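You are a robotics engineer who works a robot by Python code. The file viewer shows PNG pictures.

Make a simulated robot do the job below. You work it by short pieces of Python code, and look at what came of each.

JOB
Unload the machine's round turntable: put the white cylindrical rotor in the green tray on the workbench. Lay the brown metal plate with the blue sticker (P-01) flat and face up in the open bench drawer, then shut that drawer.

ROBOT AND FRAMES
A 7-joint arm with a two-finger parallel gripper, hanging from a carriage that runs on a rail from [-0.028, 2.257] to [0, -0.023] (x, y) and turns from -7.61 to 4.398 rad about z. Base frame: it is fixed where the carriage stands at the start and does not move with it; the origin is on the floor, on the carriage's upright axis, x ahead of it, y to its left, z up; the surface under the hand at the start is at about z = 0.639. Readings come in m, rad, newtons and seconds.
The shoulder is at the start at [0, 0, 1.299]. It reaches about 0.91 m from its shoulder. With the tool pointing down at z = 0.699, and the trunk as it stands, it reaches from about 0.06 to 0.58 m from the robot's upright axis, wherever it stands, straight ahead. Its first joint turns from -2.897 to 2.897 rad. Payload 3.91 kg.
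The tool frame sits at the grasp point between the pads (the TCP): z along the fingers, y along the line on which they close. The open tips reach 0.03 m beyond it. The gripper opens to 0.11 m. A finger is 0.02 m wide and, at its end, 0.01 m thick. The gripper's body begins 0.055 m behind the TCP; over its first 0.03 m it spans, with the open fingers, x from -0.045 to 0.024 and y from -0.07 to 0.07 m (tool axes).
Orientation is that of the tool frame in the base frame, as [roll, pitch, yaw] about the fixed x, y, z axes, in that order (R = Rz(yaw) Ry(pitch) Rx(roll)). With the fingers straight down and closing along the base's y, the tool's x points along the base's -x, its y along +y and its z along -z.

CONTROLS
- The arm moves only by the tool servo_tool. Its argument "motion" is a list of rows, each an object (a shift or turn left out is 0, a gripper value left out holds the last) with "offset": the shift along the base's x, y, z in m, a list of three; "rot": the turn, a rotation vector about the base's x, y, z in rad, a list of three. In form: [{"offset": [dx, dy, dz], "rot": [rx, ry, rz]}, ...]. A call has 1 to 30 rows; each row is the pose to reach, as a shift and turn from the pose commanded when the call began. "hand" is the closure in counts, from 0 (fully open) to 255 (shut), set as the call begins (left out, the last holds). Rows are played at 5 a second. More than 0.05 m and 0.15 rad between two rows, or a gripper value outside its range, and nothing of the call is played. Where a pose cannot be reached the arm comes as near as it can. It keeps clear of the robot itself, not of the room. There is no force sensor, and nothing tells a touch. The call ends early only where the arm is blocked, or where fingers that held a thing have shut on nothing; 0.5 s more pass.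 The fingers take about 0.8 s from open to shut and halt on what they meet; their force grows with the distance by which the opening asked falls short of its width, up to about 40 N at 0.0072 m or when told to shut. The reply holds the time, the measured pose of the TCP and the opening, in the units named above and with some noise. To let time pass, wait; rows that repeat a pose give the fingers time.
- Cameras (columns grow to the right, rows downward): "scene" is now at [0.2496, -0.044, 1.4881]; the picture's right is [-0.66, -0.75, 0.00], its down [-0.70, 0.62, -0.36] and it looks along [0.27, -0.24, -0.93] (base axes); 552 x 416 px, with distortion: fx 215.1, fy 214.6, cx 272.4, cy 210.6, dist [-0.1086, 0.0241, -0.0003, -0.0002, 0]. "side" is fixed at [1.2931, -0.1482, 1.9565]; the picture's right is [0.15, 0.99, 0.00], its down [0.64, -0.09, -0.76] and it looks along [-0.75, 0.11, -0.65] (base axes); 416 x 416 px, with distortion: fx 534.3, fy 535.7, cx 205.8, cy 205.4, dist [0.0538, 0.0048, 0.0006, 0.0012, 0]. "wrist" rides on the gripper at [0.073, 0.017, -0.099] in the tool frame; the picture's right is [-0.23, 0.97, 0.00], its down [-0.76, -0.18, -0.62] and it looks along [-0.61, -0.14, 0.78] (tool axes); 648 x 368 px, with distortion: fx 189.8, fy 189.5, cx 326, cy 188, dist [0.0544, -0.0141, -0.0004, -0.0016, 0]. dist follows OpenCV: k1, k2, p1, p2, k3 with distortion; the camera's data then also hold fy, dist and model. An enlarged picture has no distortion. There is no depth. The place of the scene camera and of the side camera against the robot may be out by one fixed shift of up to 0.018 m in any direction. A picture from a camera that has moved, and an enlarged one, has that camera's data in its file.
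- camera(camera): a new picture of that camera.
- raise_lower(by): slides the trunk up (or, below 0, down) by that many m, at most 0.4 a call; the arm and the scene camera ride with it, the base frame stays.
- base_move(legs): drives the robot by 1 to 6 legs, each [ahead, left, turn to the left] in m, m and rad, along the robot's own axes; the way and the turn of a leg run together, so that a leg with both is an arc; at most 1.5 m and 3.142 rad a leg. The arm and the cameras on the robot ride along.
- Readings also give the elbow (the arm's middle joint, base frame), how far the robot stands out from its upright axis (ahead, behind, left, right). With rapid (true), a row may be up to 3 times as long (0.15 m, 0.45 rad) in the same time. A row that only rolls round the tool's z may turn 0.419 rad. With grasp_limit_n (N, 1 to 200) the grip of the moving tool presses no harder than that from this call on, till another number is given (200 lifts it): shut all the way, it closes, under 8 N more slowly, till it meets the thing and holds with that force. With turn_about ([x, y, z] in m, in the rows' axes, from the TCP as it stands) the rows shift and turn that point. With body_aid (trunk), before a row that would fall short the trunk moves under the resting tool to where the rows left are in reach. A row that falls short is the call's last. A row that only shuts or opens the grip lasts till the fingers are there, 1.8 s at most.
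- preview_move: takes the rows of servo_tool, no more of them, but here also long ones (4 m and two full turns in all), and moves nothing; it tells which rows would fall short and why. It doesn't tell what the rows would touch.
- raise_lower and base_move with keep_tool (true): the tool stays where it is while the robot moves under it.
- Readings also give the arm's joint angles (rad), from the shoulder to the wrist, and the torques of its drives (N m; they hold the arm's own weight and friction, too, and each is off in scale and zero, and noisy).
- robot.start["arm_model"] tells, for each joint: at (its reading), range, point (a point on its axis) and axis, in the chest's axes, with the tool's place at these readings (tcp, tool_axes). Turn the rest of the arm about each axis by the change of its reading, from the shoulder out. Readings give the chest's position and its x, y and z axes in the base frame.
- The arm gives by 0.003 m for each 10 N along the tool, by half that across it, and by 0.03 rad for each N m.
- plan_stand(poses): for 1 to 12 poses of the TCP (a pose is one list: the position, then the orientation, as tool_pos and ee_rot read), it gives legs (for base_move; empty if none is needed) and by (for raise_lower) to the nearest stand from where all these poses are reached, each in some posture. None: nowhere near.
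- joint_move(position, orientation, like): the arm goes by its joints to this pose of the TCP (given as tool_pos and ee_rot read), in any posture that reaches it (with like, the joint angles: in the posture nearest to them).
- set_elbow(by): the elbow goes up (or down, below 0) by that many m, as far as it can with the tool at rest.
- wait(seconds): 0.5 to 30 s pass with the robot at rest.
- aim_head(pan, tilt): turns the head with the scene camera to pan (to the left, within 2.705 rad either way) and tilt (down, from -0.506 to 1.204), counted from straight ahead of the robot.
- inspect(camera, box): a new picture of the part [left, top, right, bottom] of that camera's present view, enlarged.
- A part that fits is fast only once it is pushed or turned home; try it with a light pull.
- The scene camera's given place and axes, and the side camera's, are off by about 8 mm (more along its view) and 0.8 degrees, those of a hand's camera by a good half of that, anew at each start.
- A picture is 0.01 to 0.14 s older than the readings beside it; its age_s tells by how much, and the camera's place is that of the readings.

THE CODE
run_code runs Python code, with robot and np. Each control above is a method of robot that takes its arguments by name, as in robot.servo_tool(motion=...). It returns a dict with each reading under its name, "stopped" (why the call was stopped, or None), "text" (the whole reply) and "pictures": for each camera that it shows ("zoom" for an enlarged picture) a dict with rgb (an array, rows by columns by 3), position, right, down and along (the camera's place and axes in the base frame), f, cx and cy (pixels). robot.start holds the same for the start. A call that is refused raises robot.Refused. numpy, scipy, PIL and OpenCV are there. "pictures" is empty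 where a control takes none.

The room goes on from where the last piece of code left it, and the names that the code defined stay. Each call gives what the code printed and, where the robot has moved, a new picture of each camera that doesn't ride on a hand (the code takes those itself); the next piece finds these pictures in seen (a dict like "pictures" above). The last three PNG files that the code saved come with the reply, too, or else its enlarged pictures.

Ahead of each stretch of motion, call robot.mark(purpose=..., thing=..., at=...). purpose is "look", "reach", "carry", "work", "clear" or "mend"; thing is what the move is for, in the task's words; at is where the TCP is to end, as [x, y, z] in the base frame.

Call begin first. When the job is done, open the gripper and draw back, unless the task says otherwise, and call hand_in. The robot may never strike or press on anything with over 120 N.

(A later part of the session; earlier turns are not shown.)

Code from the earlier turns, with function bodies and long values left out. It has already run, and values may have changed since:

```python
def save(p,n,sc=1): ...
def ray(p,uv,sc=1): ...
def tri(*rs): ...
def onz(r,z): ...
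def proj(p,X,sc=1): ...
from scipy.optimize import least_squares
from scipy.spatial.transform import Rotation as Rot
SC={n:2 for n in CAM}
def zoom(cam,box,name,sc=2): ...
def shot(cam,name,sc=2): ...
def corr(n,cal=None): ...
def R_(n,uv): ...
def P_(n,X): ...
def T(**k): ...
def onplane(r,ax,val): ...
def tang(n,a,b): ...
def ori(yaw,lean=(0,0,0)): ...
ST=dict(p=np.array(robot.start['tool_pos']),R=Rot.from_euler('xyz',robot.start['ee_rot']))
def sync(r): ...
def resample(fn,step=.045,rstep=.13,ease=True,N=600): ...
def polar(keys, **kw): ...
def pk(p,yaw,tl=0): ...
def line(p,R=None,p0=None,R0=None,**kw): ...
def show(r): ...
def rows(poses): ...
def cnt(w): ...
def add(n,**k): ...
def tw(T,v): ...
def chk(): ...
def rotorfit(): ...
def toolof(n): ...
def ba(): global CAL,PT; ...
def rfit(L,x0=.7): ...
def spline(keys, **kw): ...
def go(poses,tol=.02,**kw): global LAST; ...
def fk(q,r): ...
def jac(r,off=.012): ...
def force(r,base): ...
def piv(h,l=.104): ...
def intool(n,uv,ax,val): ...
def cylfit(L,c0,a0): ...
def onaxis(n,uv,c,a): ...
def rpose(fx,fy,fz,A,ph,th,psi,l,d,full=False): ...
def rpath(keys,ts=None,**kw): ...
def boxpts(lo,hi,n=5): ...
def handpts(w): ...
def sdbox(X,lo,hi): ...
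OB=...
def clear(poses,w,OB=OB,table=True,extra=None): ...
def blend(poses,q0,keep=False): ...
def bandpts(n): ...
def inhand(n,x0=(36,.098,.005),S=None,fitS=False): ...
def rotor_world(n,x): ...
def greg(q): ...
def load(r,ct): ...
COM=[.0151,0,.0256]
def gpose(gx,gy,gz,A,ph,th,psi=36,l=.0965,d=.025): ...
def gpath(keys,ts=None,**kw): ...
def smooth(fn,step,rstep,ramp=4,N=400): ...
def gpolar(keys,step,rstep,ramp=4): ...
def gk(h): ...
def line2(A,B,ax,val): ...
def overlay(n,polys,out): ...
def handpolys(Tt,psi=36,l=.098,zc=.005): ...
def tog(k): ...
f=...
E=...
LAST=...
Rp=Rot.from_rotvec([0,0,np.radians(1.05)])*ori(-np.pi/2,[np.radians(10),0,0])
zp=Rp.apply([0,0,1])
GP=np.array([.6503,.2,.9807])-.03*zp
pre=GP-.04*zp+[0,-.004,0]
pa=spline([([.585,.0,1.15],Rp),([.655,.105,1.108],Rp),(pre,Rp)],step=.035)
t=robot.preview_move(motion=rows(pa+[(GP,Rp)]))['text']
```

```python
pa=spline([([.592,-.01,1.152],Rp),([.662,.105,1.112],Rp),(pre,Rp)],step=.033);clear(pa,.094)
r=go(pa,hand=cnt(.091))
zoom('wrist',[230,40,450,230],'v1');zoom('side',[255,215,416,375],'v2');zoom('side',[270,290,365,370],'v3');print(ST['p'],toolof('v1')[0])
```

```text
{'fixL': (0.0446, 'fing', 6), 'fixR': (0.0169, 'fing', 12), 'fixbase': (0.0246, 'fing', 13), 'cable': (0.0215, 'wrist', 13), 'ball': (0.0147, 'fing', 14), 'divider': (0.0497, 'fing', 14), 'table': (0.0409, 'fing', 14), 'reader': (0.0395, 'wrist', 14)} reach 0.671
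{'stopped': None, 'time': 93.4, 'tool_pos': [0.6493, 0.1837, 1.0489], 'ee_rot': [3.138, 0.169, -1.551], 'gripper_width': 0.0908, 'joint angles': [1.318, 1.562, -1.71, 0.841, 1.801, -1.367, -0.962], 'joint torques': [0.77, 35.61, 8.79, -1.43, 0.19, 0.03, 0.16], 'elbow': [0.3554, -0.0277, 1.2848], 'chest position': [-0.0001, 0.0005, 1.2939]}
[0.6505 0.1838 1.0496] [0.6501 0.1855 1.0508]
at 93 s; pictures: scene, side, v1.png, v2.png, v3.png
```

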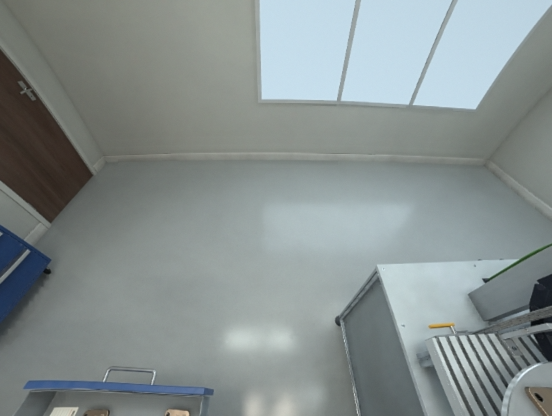

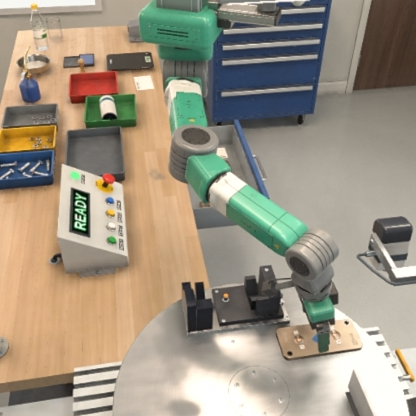

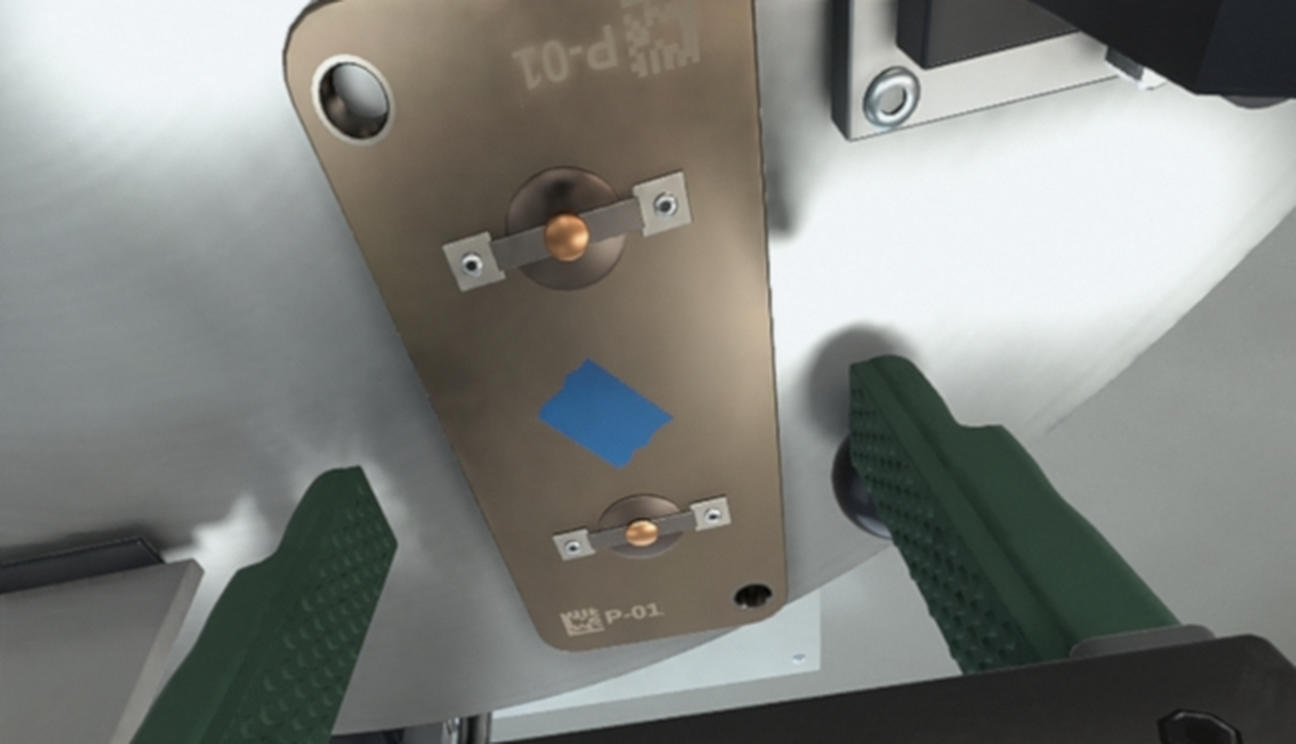

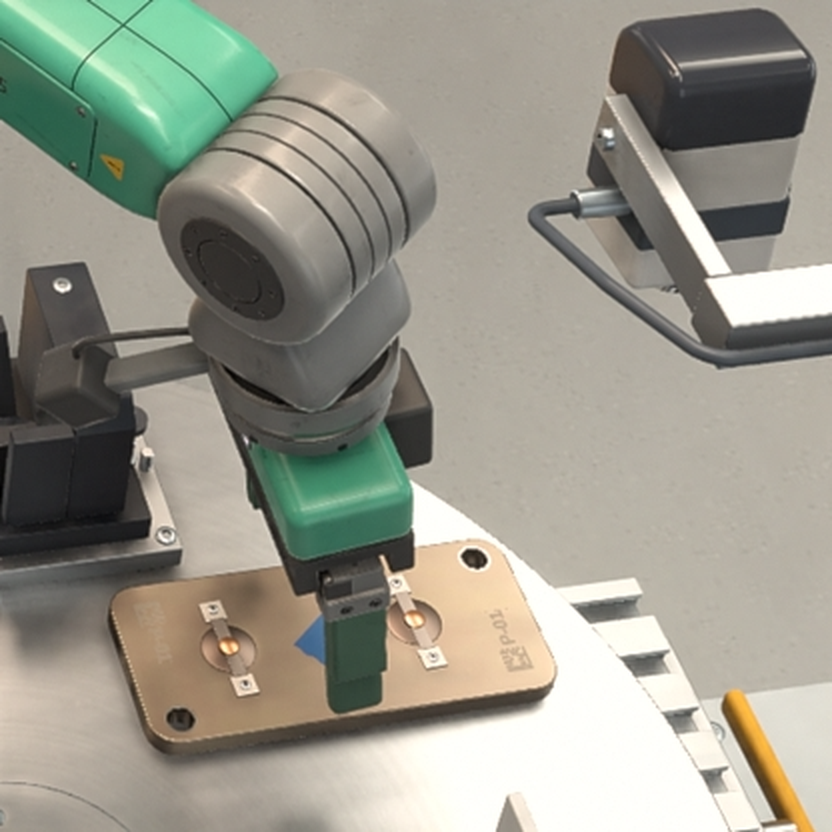

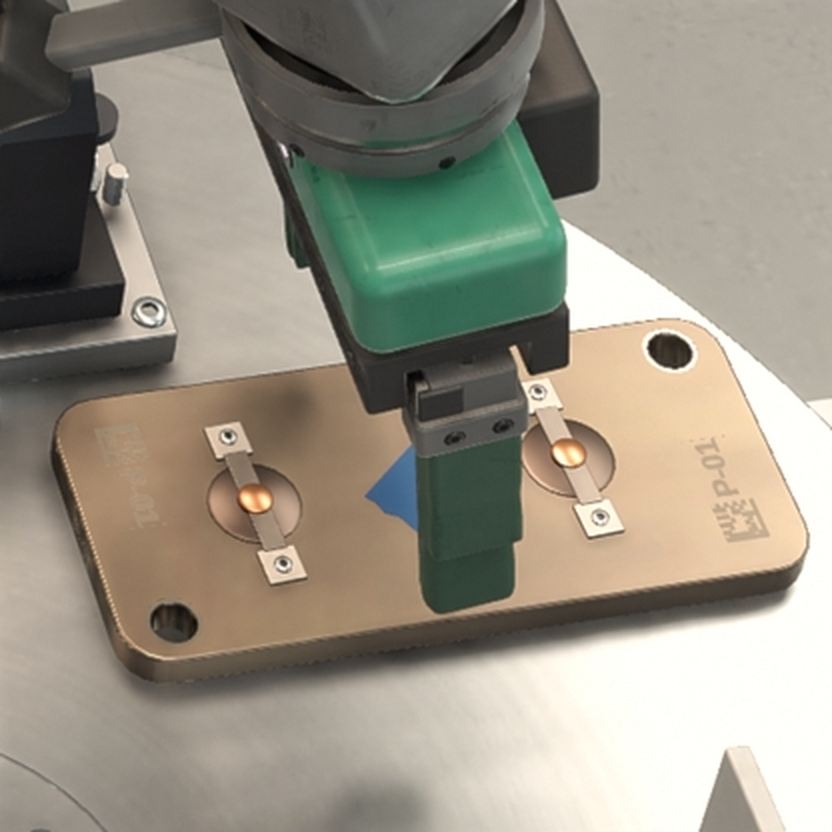

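```python
def pnp(n,obs,PTS=None):
    PTS=PT if PTS is None else PTS
    C=corr(n);p,R=toolof(n)
    def f(x):
        Q=Rot.from_rotvec(x[3:]);c=dict(C);c['position']=p+x[:3]+Q.apply(C['position']-p)
        for k in('right','down','along'): c[k]=Q.apply(C[k])
        return np.r_[np.concatenate([proj(c,PTS[k],SC[n])-uv for k,uv in obs.items()])/1.5,x[3:]/.008]
    o=least_squares(f,np.zeros(6),x_scale=.001);print('true-minus-read',o.x,np.round(o.fun,1));return o.x
dx=pnp('v1',dict(hole_i=(353,100),stud_i=(566,237),s3=(471,265),s4=(666,205),fs_a=(894,98),stud_o=(641,532),s1=(573,547),s2=(713,515),hole_o=(752,595)))
Tt=toolof('v1');print(P_('v3',tw(Tt,(0,-.0545,.029))),P_('v3',tw(Tt,(0,-.0545,.029))+dx[:3]),(474,604))
for v,uv in [((.0097,-.0454,.03),(360,466)),((-.0097,-.0454,.03),(397,544)),((.0097,.0454,.03),(850,365))]: print(P_('v1',tw(Tt,v)),uv)
print('plate bottom',onplane(R_('v3',(400,650)),0,.6885),onplane(R_('v3',(400,627)),0,.6885))
```

```text
true-minus-read [ 0.0008 -0.0015 -0.0014  0.0091  0.0008  0.002 ] [-0.2  1.2 -0.2 -0.8  0.2 -0.9  0.7 -0.3 -0.3  0.   0.3  0.2 -0.6 -0.3
 -0.1  0.1  0.1  0.9  1.1  0.1  0.2]
[475.6048 593.6986] [469.587  600.7752] (474, 604)
[359.6103 465.9273] (360, 466)
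[398.306  546.5644] (397, 544)
[848.4865 364.323 ] (850, 365)
plate bottom [0.6885 0.1847 0.9781] [0.6885 0.1833 0.9878]
at 93 s; pictures: none, as the robot has not moved
```

```python
r=go(line(GP+[-.0003,-.0003,.0002],Rp,step=.012))
r=go([(ST['p'],ST['R'])],hand=255);BP=r
zoom('wrist',[230,40,450,230],'v4');zoom('side',[270,290,365,370],'v5');print(ST['p'],toolof('v4')[0],load(r,[0,0,.025]))
```

```text
{'stopped': None, 'time': 94.9, 'tool_pos': [0.6497, 0.193, 1.0109], 'ee_rot': [3.138, 0.171, -1.551], 'gripper_width': 0.0908, 'joint angles': [1.274, 1.501, -1.735, 0.778, 1.785, -1.314, -0.986], 'joint torques': [0.54, 35.0, 7.08, -1.64, 0.23, -0.13, 0.16], 'elbow': [0.356, -0.0145, 1.2652], 'chest position': [0.0001, 0.0002, 1.2982]}
{'stopped': None, 'time': 96.1, 'tool_pos': [0.65, 0.1929, 1.0108], 'ee_rot': [3.141, 0.172, -1.55], 'gripper_width': 0.0765, 'joint angles': [1.276, 1.501, -1.735, 0.784, 1.782, -1.309, -0.983], 'joint torques': [0.32, 33.13, 7.29, -1.56, 0.46, 0.14, 0.03], 'elbow': [0.3542, -0.0165, 1.2663], 'chest position': [0.0001, 0.0001, 1.298]}
[0.6501 0.1945 1.0104] [0.6504 0.1936 1.0124] (array([ 0.2881, -0.2355, -2.7675]), array([-3.2, -3.8, 35. ,  0.1]))
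at 96 s; pictures: scene, side, v4.png, v5.png
```

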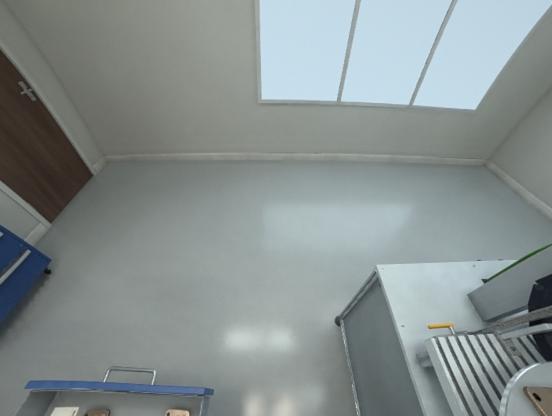

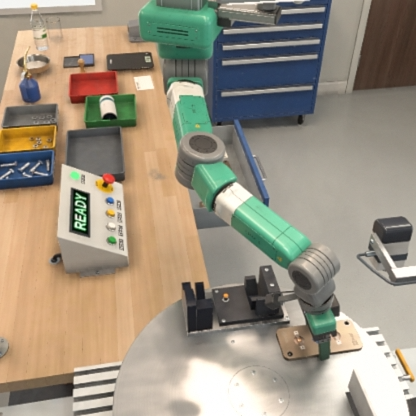

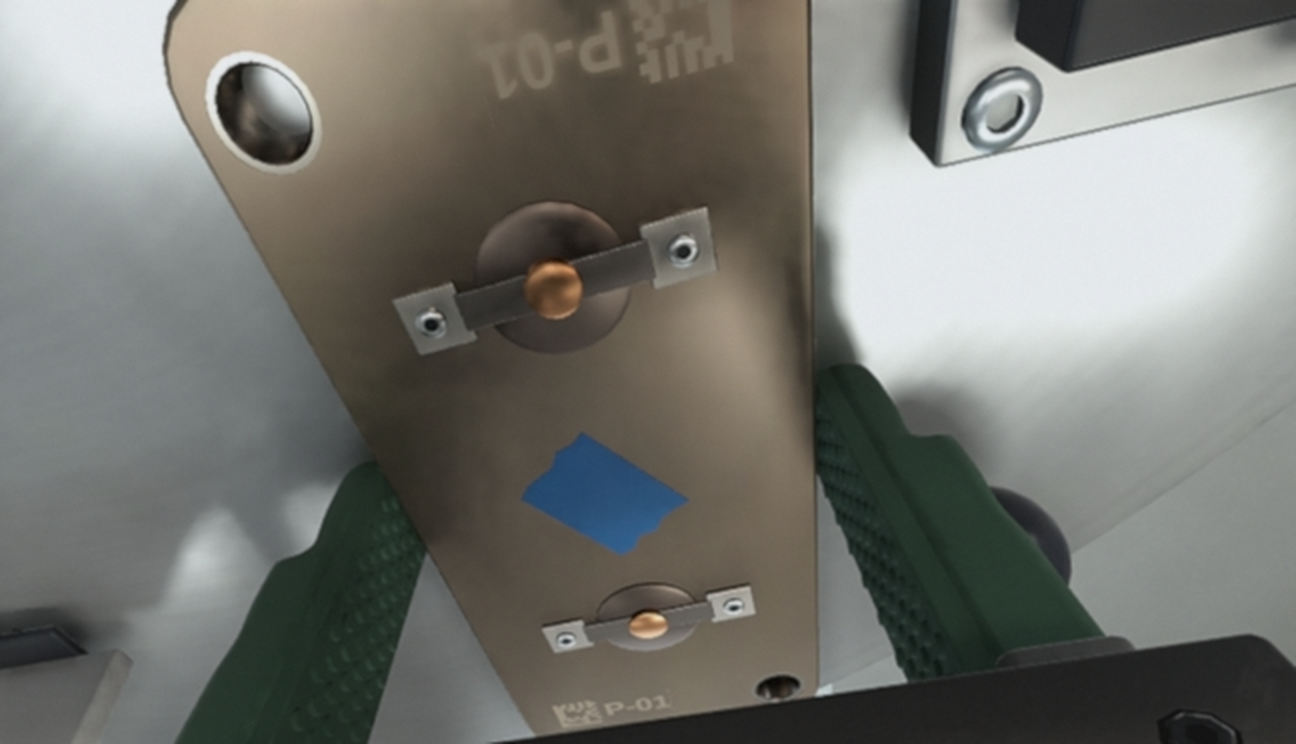

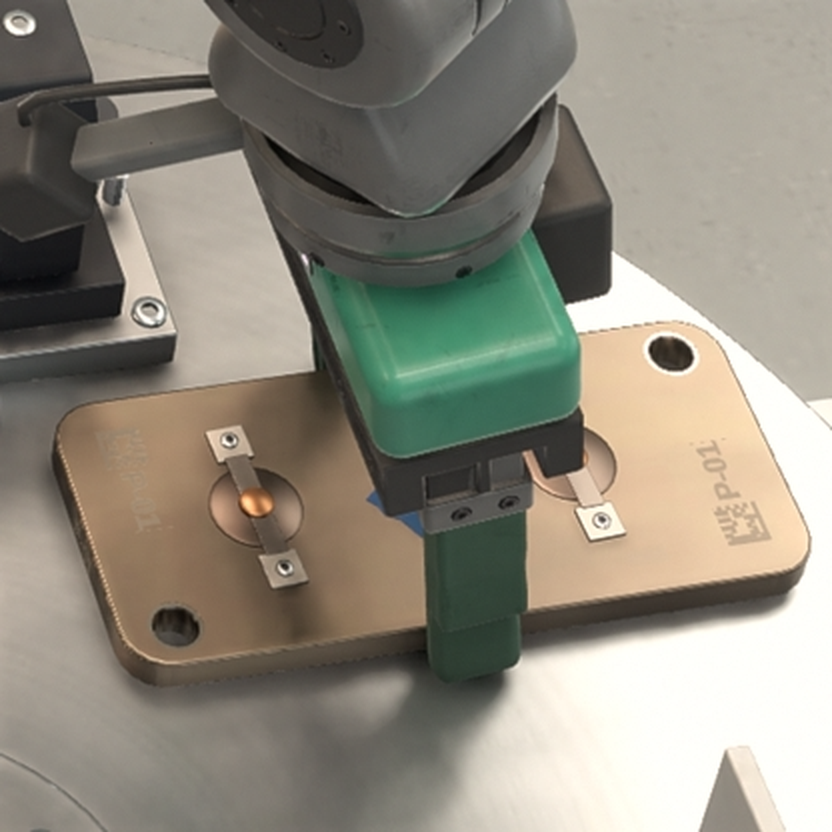

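```python
robot.mark(purpose='carry',thing='brown metal plate with the blue sticker (P-01)',at=[-.325,.15,.67])
P0=ST['p'].copy();GP=P0.copy()
r=go([(P0+[.15*max(0,d-.007),-.4*max(0,d-.007),d],Rp) for d in(.002,.005,.009,.014,.019,.022)])
zoom('wrist',[230,40,450,230],'v6');zoom('side',[270,290,365,370],'v7');print(ST['p'],toolof('v6')[0],load(r,[0,0,.025]))
```

```text
{'stopped': None, 'time': 98.4, 'tool_pos': [0.6524, 0.1882, 1.0311], 'ee_rot': [3.141, 0.172, -1.55], 'gripper_width': 0.0765, 'joint angles': [1.295, 1.529, -1.712, 0.805, 1.782, -1.342, -0.977], 'joint torques': [0.19, 38.74, 9.96, -1.43, 0.45, 0.05, 0.14], 'elbow': [0.3551, -0.0196, 1.2788], 'chest position': [-0.0002, 0.0001, 1.298]}
[0.6523 0.1885 1.0324] [0.6519 0.1908 1.0333] (array([-0.495 , -0.8348,  6.1473]), array([ 6. ,  4.7, 30.4, -4.2]))
at 98 s; pictures: scene, side, v6.png, v7.png
```

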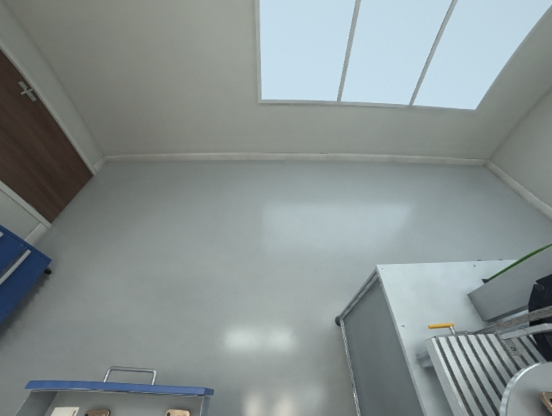

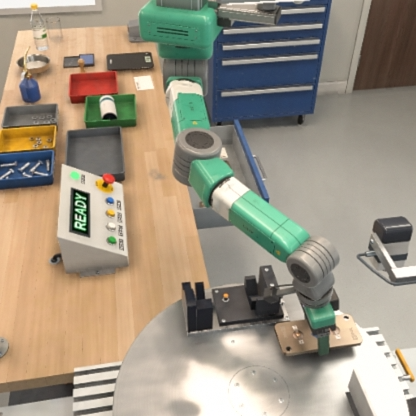

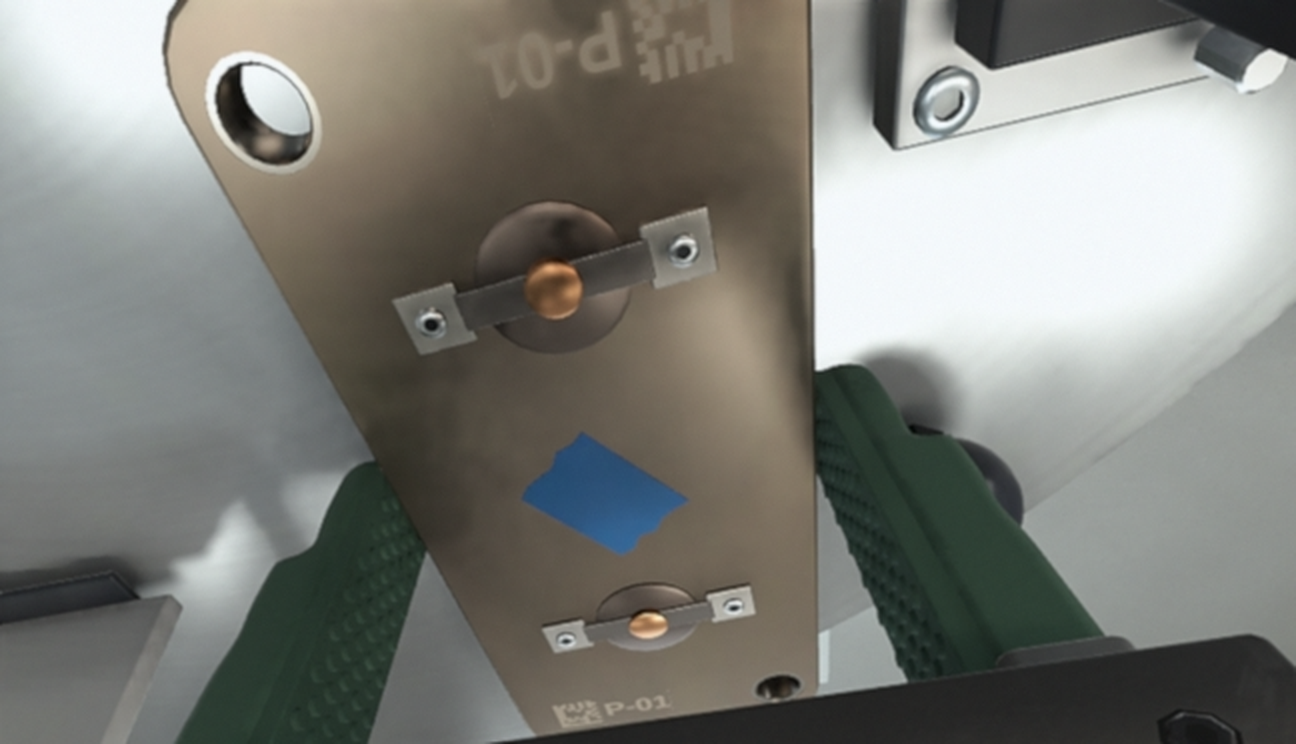

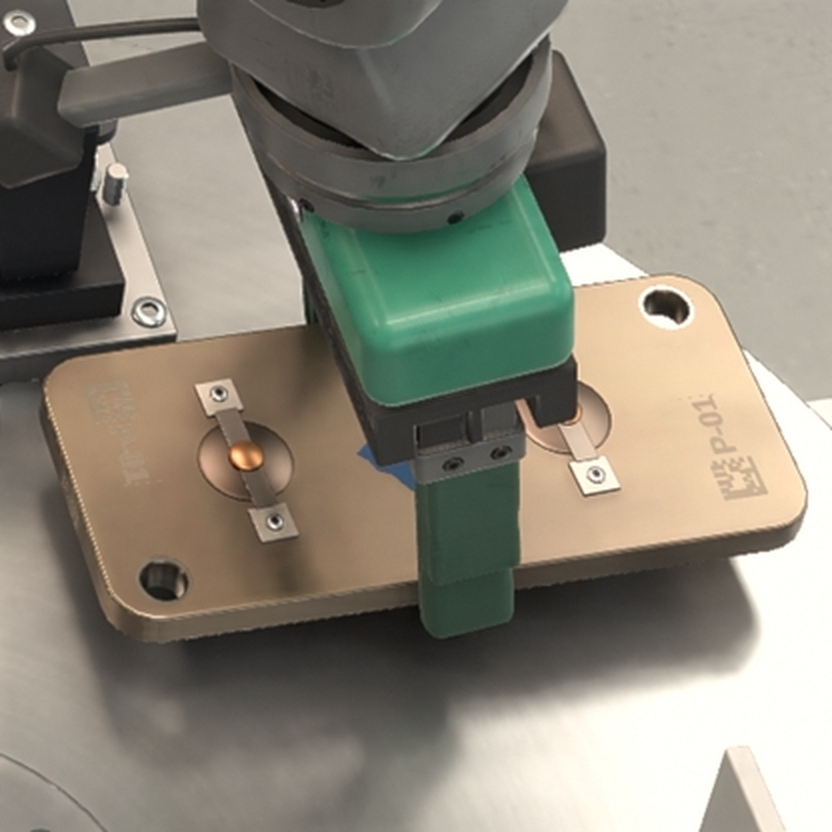

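```python
HP=Rp.inv().apply(boxpts([.6503-.039,.2025-.087,.9775],[.6503+.039,.2025+.087,.992],6)-GP)
print({k:PT[k] for k in('p5a','p5b','p3s1','p3s2','df1','df2')})
print('handle',T(e2=(1122,118),f2=(668,167)),T(e1=(922,338),f2=(748,366)))
OB.update(bench=([-1.9,-.65,.76],[.53,.02,.803]),dfront=([-.68,.278,.62],[-.09,.305,.757]))
Rd=Rot.from_rotvec([0,0,np.radians(179.5)])*Rp
y0=-88.95
print((ori(np.radians(y0))*Rot.from_rotvec([0,np.radians(-10),0])*Rp.inv()).magnitude())
D=np.array([-.324,.148,.755])
pa=spline([([.658,.150,1.085],Rp),([.645,.125,1.135],Rp),([.56,.135,1.145],Rot.from_rotvec([0,0,.05])*Rp)],step=.03);clear(pa,.077,extra=HP)
pb=polar([pk(pa[-1][0],y0+2.865,-10),[28,.43,1.125,-62,-10],[85,.36,1.0,12,-10],[140,.355,.875,77,-10],[154,.356,.81,89,-10],pk(D,y0+179.5,-10)],step=.047,rstep=.145);clear(pb,.077,extra=HP)
print(len(pa),len(pb))
t=robot.preview_move(motion=rows(pa[1::2]+pb[1::2]+[pb[-1],(D-[0,0,.09],Rd)]))['text'];print(t)
```

```text
{'p5a': array([-0.4491,  0.1021,  0.6497]), 'p5b': array([-0.4529,  0.1822,  0.65  ]), 'p3s1': array([-0.2209,  0.116 ,  0.6487]), 'p3s2': array([-0.2188,  0.1972,  0.6484]), 'df1': array([-0.0997,  0.3014,  0.7533]), 'df2': array([-0.0998,  0.286 ,  0.7525])}
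handle (array([-0.4421,  0.3369,  0.6873]), np.float64(0.0012)) (array([-0.2841,  0.3371,  0.6903]), np.float64(0.0005))
1.1188966420050406e-16
{'fixbase': (0.0135, 'held', 0), 'fixR': (0.0197, 'fing', 2), 'ball': (0.0135, 'held', 0), 'divider': (0.0546, 'fing', 0), 'table': (0.0304, 'fing', 0), 'reader': (0.0398, 'wrist', 0), 'cable': (0.0262, 'wrist', 1)} reach 0.674
{'fixR': (0.0306, 'held', 3), 'bench': (0.0341, 'held', 25), 'dfront': (0.0456, 'held', 24)} reach 0.56
10 27
every row is in reach
at 98 s; pictures: scene, side
```

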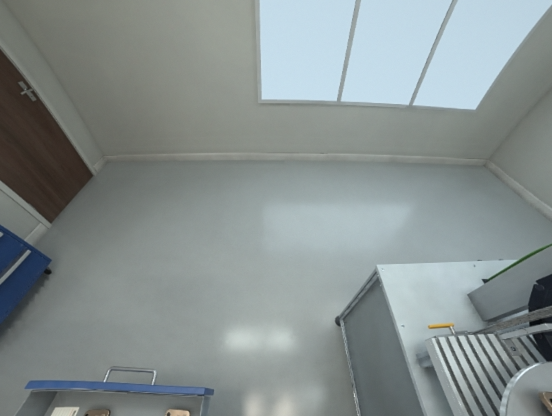

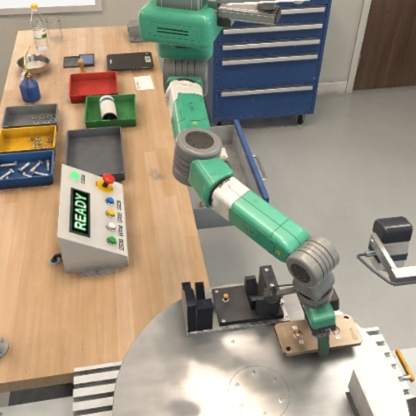

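```python
r=go(pa)
if r['stopped'] is None:
    r=go(pb)
shot('wrist','x0');zoom('side',[165,110,285,230],'x1');zoom('wrist',[230,40,450,230],'x2');print(ST['p'],toolof('x0')[0],load(r,[0,0,.025]))
```

```text
{'stopped': None, 'time': 100.8, 'tool_pos': [0.5606, 0.1346, 1.1447], 'ee_rot': [3.139, 0.172, -1.506], 'gripper_width': 0.0765, 'joint angles': [1.669, 1.745, -1.639, 1.449, 1.873, -1.398, -0.749], 'joint torques': [-0.12, 32.26, 14.49, -2.26, 0.44, 0.01, 0.15], 'elbow': [0.3193, -0.1478, 1.3568], 'chest position': [-0.0007, 0.0, 1.2965]}
{'stopped': None, 'time': 106.9, 'tool_pos': [-0.3232, 0.1502, 0.7545], 'ee_rot': [3.139, 0.168, 1.573], 'gripper_width': 0.0765, 'joint angles': [-0.445, 1.065, -2.138, 1.766, 1.084, -1.124, -1.161], 'joint torques': [0.24, 20.83, 10.57, 2.92, 0.48, -0.1, 0.15], 'elbow': [-0.0328, 0.3002, 1.1021], 'chest position': [-0.0001, -0.0001, 1.2953]}
[-0.324  0.148  0.755] [-0.3234  0.1467  0.7566] (array([-0.2738,  1.7009,  1.266 ]), array([ -3.5,   7.7,  -7.9, -13.2]))
at 107 s; pictures: scene, side, x0.png, x1.png, x2.png
```

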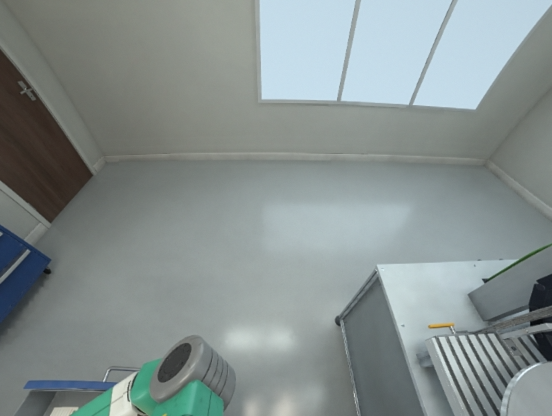

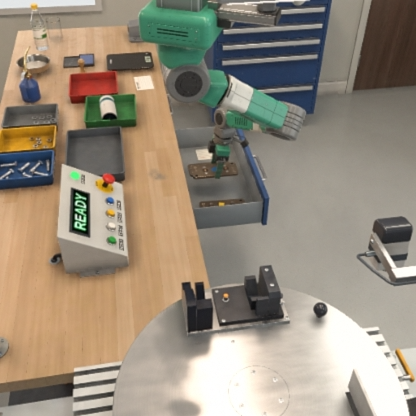

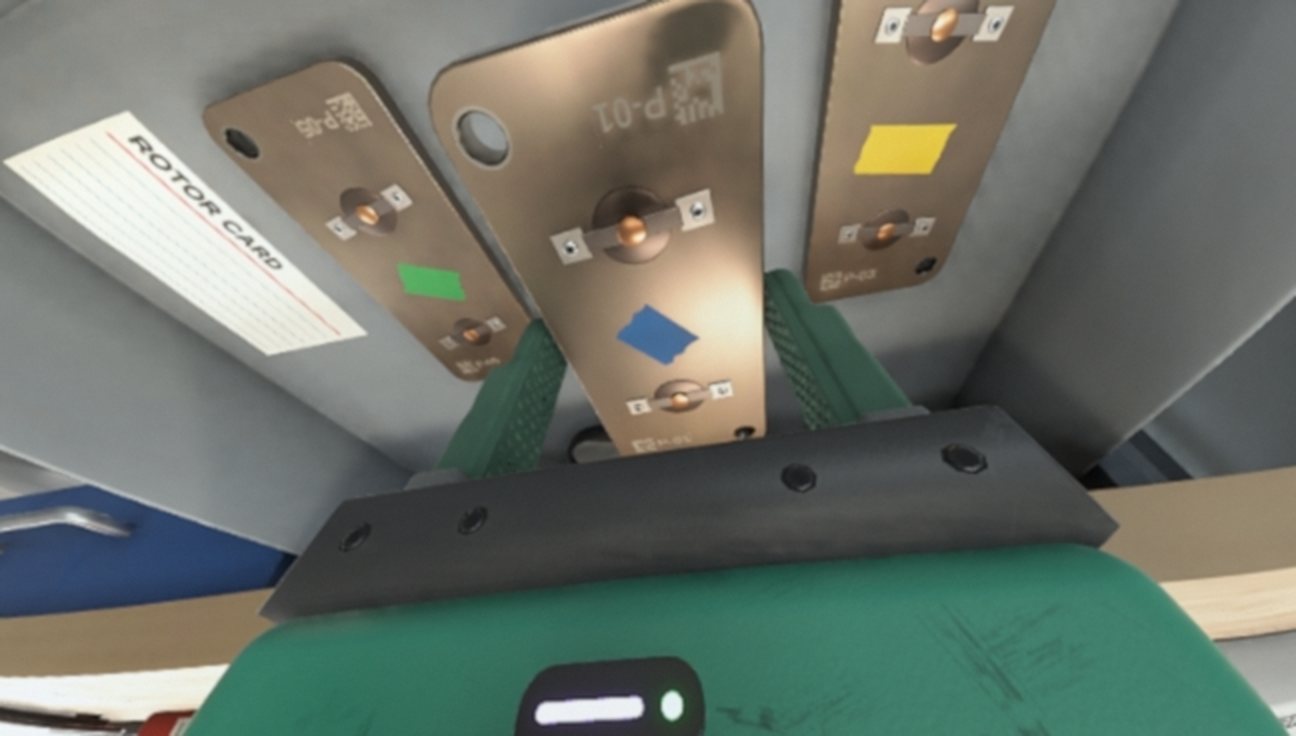

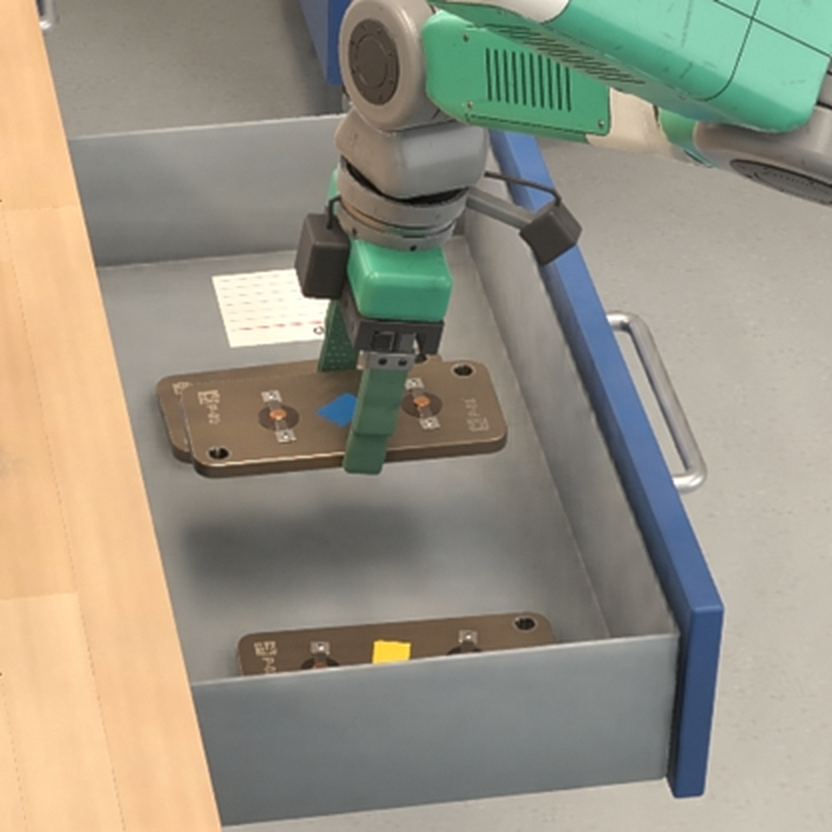

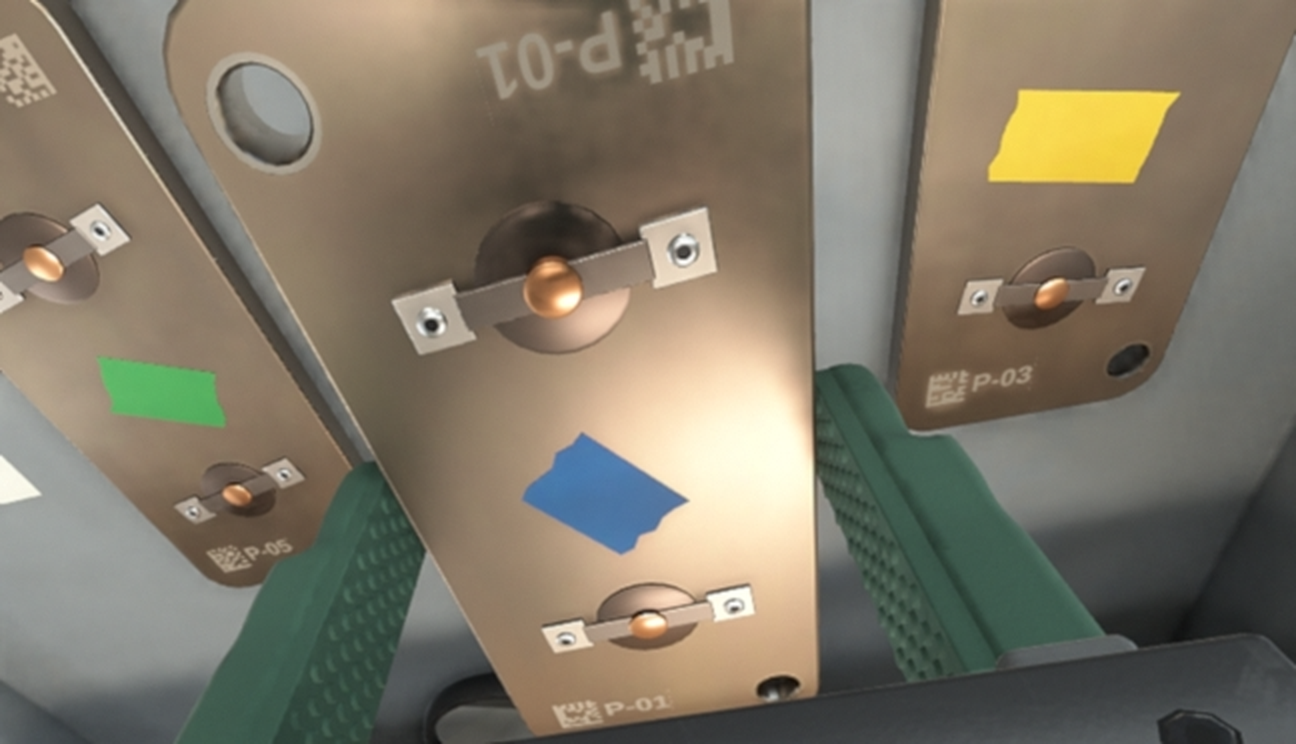

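```python
dx=pnp('x0',dict(p5a=(471,333),p5b=(367,213),p5hb=(240,142),p3s1=(849,234),p3s2=(893,26)))
dx2=pnp('x2',dict(p5a=(237,494),p5b=(44,262),p3s1=(980,298)))
print('ring',onz(R_('x2',(490,673)),.637),onz(R_('x2',(424,725)),.64))
dg=pnp('v4',dict(hole_i=(263,113),stud_i=(553,289),s3=(431,323),s4=(683,250),stud_o=(648,625),s1=(566,639),s2=(734,606),hole_o=(777,688)))
print('TCP above plate top',toolof('v4')[0][2]+dg[2]-PT['hole_i'][2], 'plate tops',PT['p5ha'][2],PT['p3hb'][2])
zoom('wrist',[470,150,648,330],'x3');zoom('wrist',[0,190,200,340],'x4')
```

```text
true-minus-read [ 0.002   0.0061 -0.0009 -0.0043 -0.0009  0.0019] [ 0.1  0.8 -0.9  0.   0.8 -0.3 -0.2 -0.1  0.1 -0.1 -0.5 -0.1  0.2]
true-minus-read [ 0.0021  0.006  -0.0006  0.0013  0.0008  0.0011] [ 0.7  0.1 -0.4 -0.2 -0.1  0.1  0.2  0.1  0.1]
ring [-0.411  -0.0382  0.637 ] [-0.4545 -0.0676  0.64  ]
true-minus-read [ 0.      0.0002 -0.0009  0.0047 -0.0028 -0.0004] [-0.1  1.4 -0.5 -0.6  0.1 -0.8  1.2 -0.7 -0.1 -0.2 -0.6  0.2 -0.2  0.2
 -0.1  0.4  0.6 -0.3 -0. ]
TCP above plate top 0.022587499817024792 plate tops 0.6465485723832951 0.646596327577924
at 107 s; pictures: x3.png, x4.png
```

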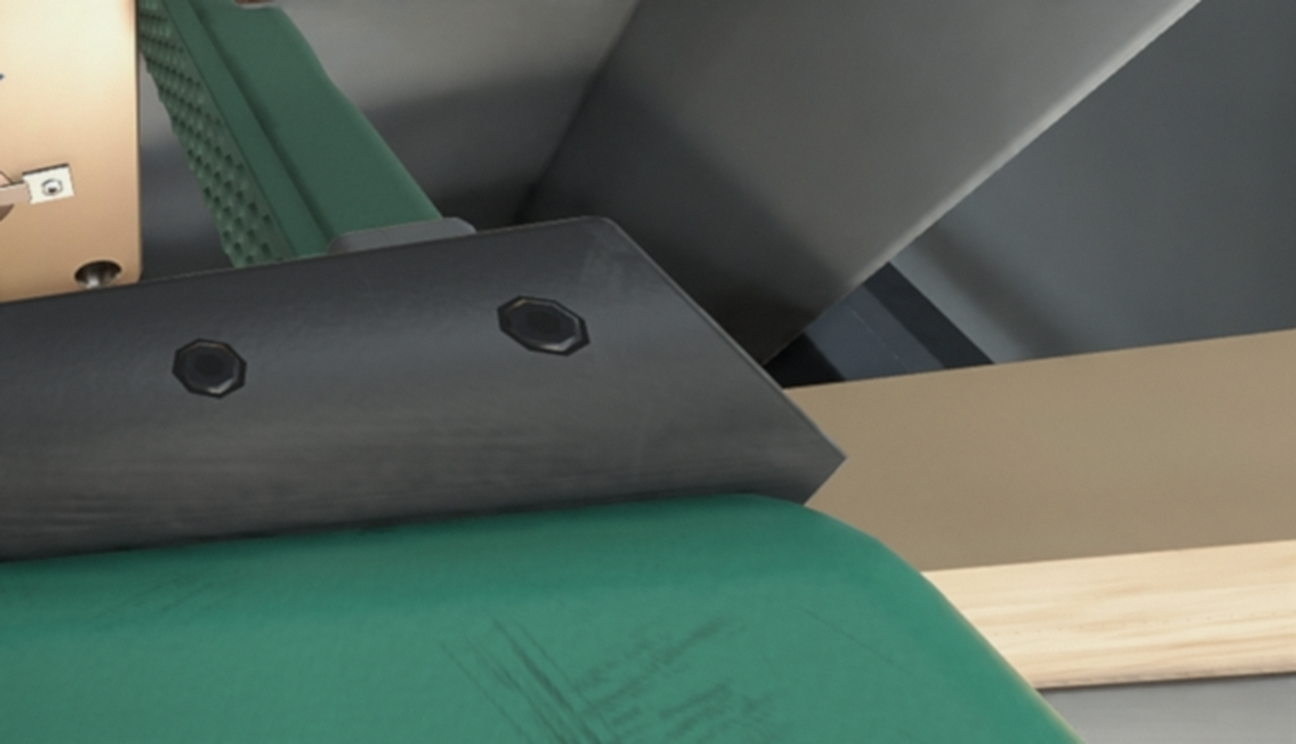

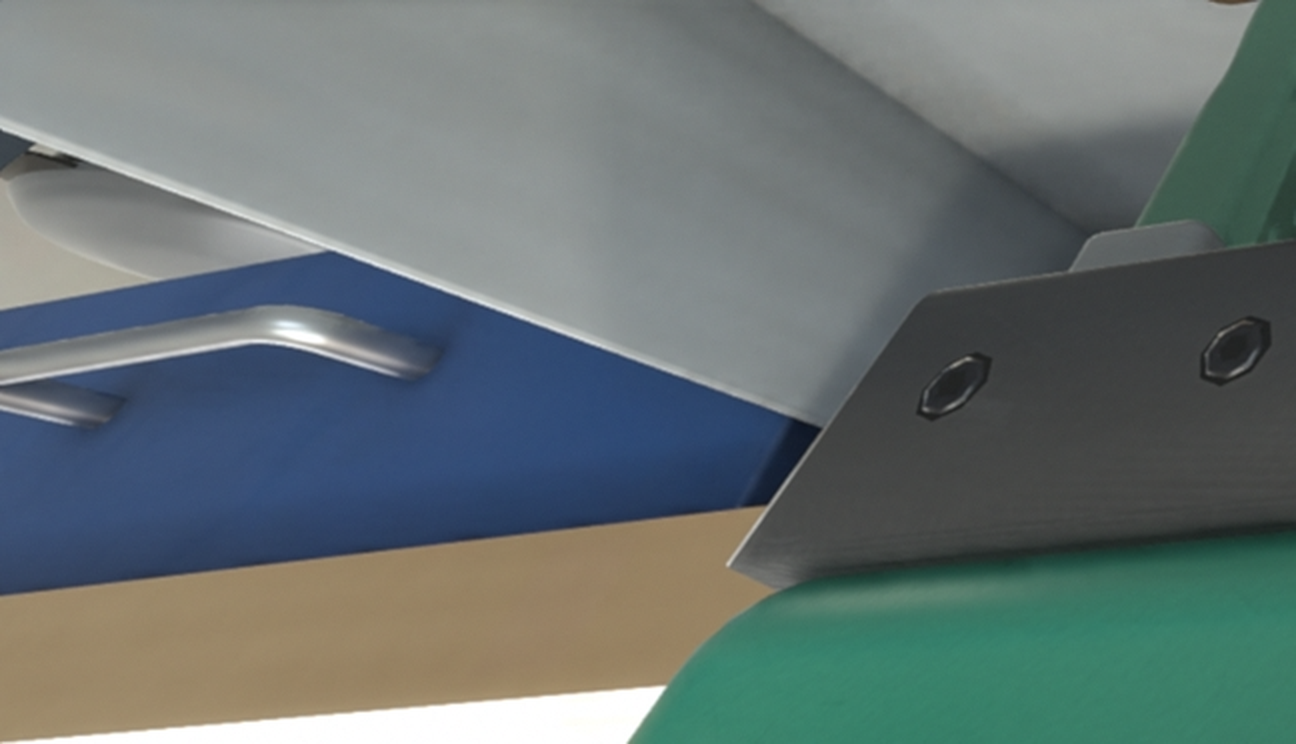

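```python
print('shut handle of the next drawer',T(x4=(285,325),r8s=(724,551)),onz(R_('r8s',(724,551)),.689),onz(R_('r8s',(703,455)),.689),onz(R_('x1',(692,476)),.689),onz(R_('x1',(628,322)),.689))
PD=np.array([-.326,.143,.6678])
pp=line(PD+[0,0,.006],Rd,step=.02)+[(PD+[0,0,d],Rd) for d in(.003,0)]
r=go(pp);print(ST['p'],load(r,[0,0,.025]))
zoom('wrist',[230,40,450,230],'y1');zoom('side',[175,135,275,225],'y2');print(toolof('y1')[0])
```

```text
shut handle of the next drawer (array([-0.8186,  0.0317,  0.6939]), np.float64(0.0016)) [-0.8297  0.0334  0.689 ] [-0.9807  0.0325  0.689 ] [-0.2897  0.3365  0.689 ] [-0.4405  0.3345  0.689 ]
{'stopped': None, 'time': 109.0, 'tool_pos': [-0.3252, 0.1437, 0.6708], 'ee_rot': [-3.141, 0.175, 1.583], 'gripper_width': 0.0765, 'joint angles': [-0.52, 0.929, -2.178, 1.499, 1.054, -0.988, -1.271], 'joint torques': [-0.06, 17.92, 6.64, 1.1, 0.23, -0.24, 0.25], 'elbow': [-0.0532, 0.2676, 1.0666], 'chest position': [-0.0001, 0.0, 1.2956]}
[-0.326   0.143   0.6678] (array([ 0.0508,  1.0169, -9.2779]), array([-13.5,  -3.1, -16.5, -26.9]))
[-0.3265  0.142   0.6712]
at 109 s; pictures: scene, side, y1.png, y2.png
```

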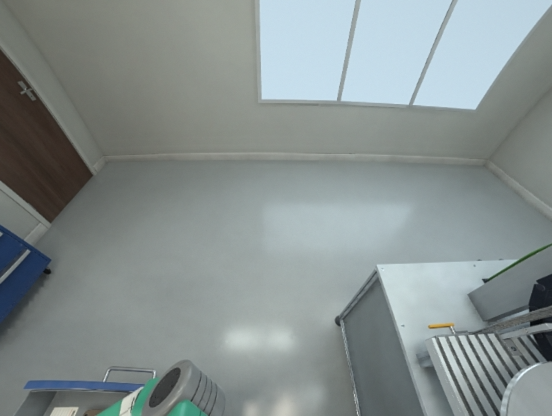

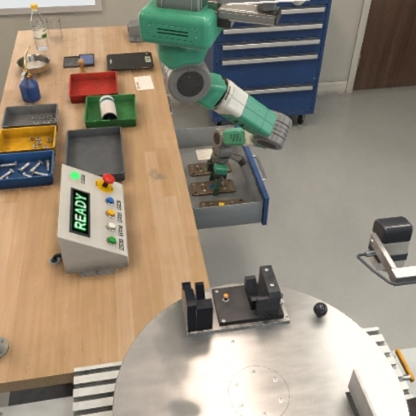

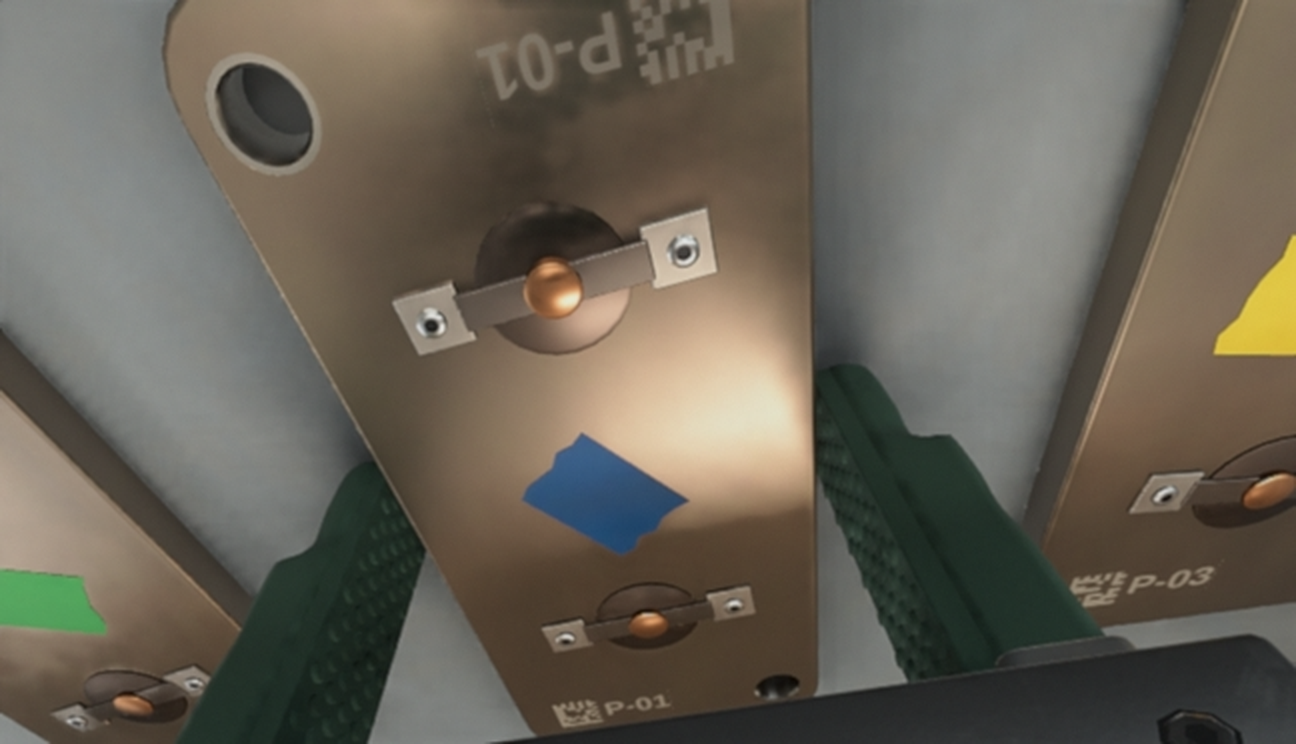

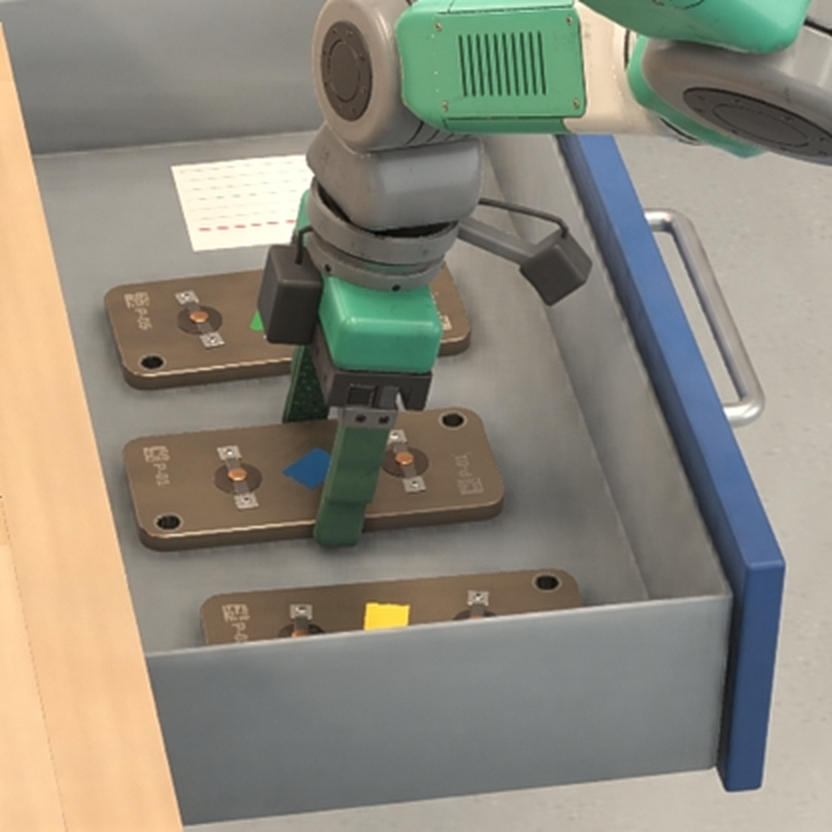

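```python
robot.mark(purpose='clear',thing='brown metal plate with the blue sticker (P-01)',at=[-.33,.165,.785])
pp=[(ST['p'],ST['R'])]*2+spline([([-.326,.144,.735],Rd),([-.33,.165,.79],Rd)],step=.035)
r=go(pp,hand=cnt(.092));shot('wrist','y3')
Rh=ori(np.radians(90.4))*Rot.from_rotvec([0,np.radians(-28),0]);print(Rh.as_matrix().T)
bar=np.array([-.365,.331,.689]);H0=bar+Rh.apply([.016,0,-.008]);print(H0)
OB['handle']=([-.45,.30,.68],[-.278,.338,.697])
pa=spline([([-.345,.27,.825],Rd*Rot.from_rotvec([0,np.radians(-7),0])),([-.36,.362,.785],Rd*Rot.from_rotvec([0,np.radians(-15),0])),(H0+[0,.02,0],Rh)],step=.035);clear(pa,.092)
H1=H0+[.002,-.303,0];clear(line(H1,Rh,H0,Rh),.092,OB={'bench':OB['bench']})
t=robot.preview_move(motion=rows(pa+[(H1,Rh)]))['text'];print(t)
if 'every row' in t and r['stopped'] is None:
    robot.mark(purpose='reach',thing='bench drawer',at=[float(v) for v in H0])
    r=go(pa);BH=load(r,[0,0,.008])[0];print(BH);shot('wrist','y4');zoom('side',[175,115,305,230],'y5')
```

```text
{'stopped': None, 'time': 112.0, 'tool_pos': [-0.33, 0.1647, 0.7897], 'ee_rot': [3.14, 0.175, 1.583], 'gripper_width': 0.0916, 'joint angles': [-0.433, 1.119, -2.082, 1.81, 1.15, -1.171, -1.19], 'joint torques': [0.04, 20.06, 9.8, 1.79, 0.26, -0.14, 0.16], 'elbow': [-0.0313, 0.31, 1.1232], 'chest position': [-0.0003, -0.0001, 1.2955]}
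[[-0.0062  0.8829 -0.4695]
 [ 1.      0.007   0.    ]
 [ 0.0033 -0.4695 -0.8829]]
[-0.3651  0.3489  0.6886]
{'dfront': (0.0284, 'fing', 6), 'handle': (0.0075, 'fing', 9)} reach 0.729
{'bench': (0.0132, 'motor', 8)} reach 0.707
would fall short: row 10, 11, 12 (row 10: the arm is stretched; short by 0.006 m and 0.0 rad; another posture of the arm reaches the last pose; with body_aid the robot looks for a place from which the rows are in reach)
at 112 s; pictures: scene, side, y3.png
```

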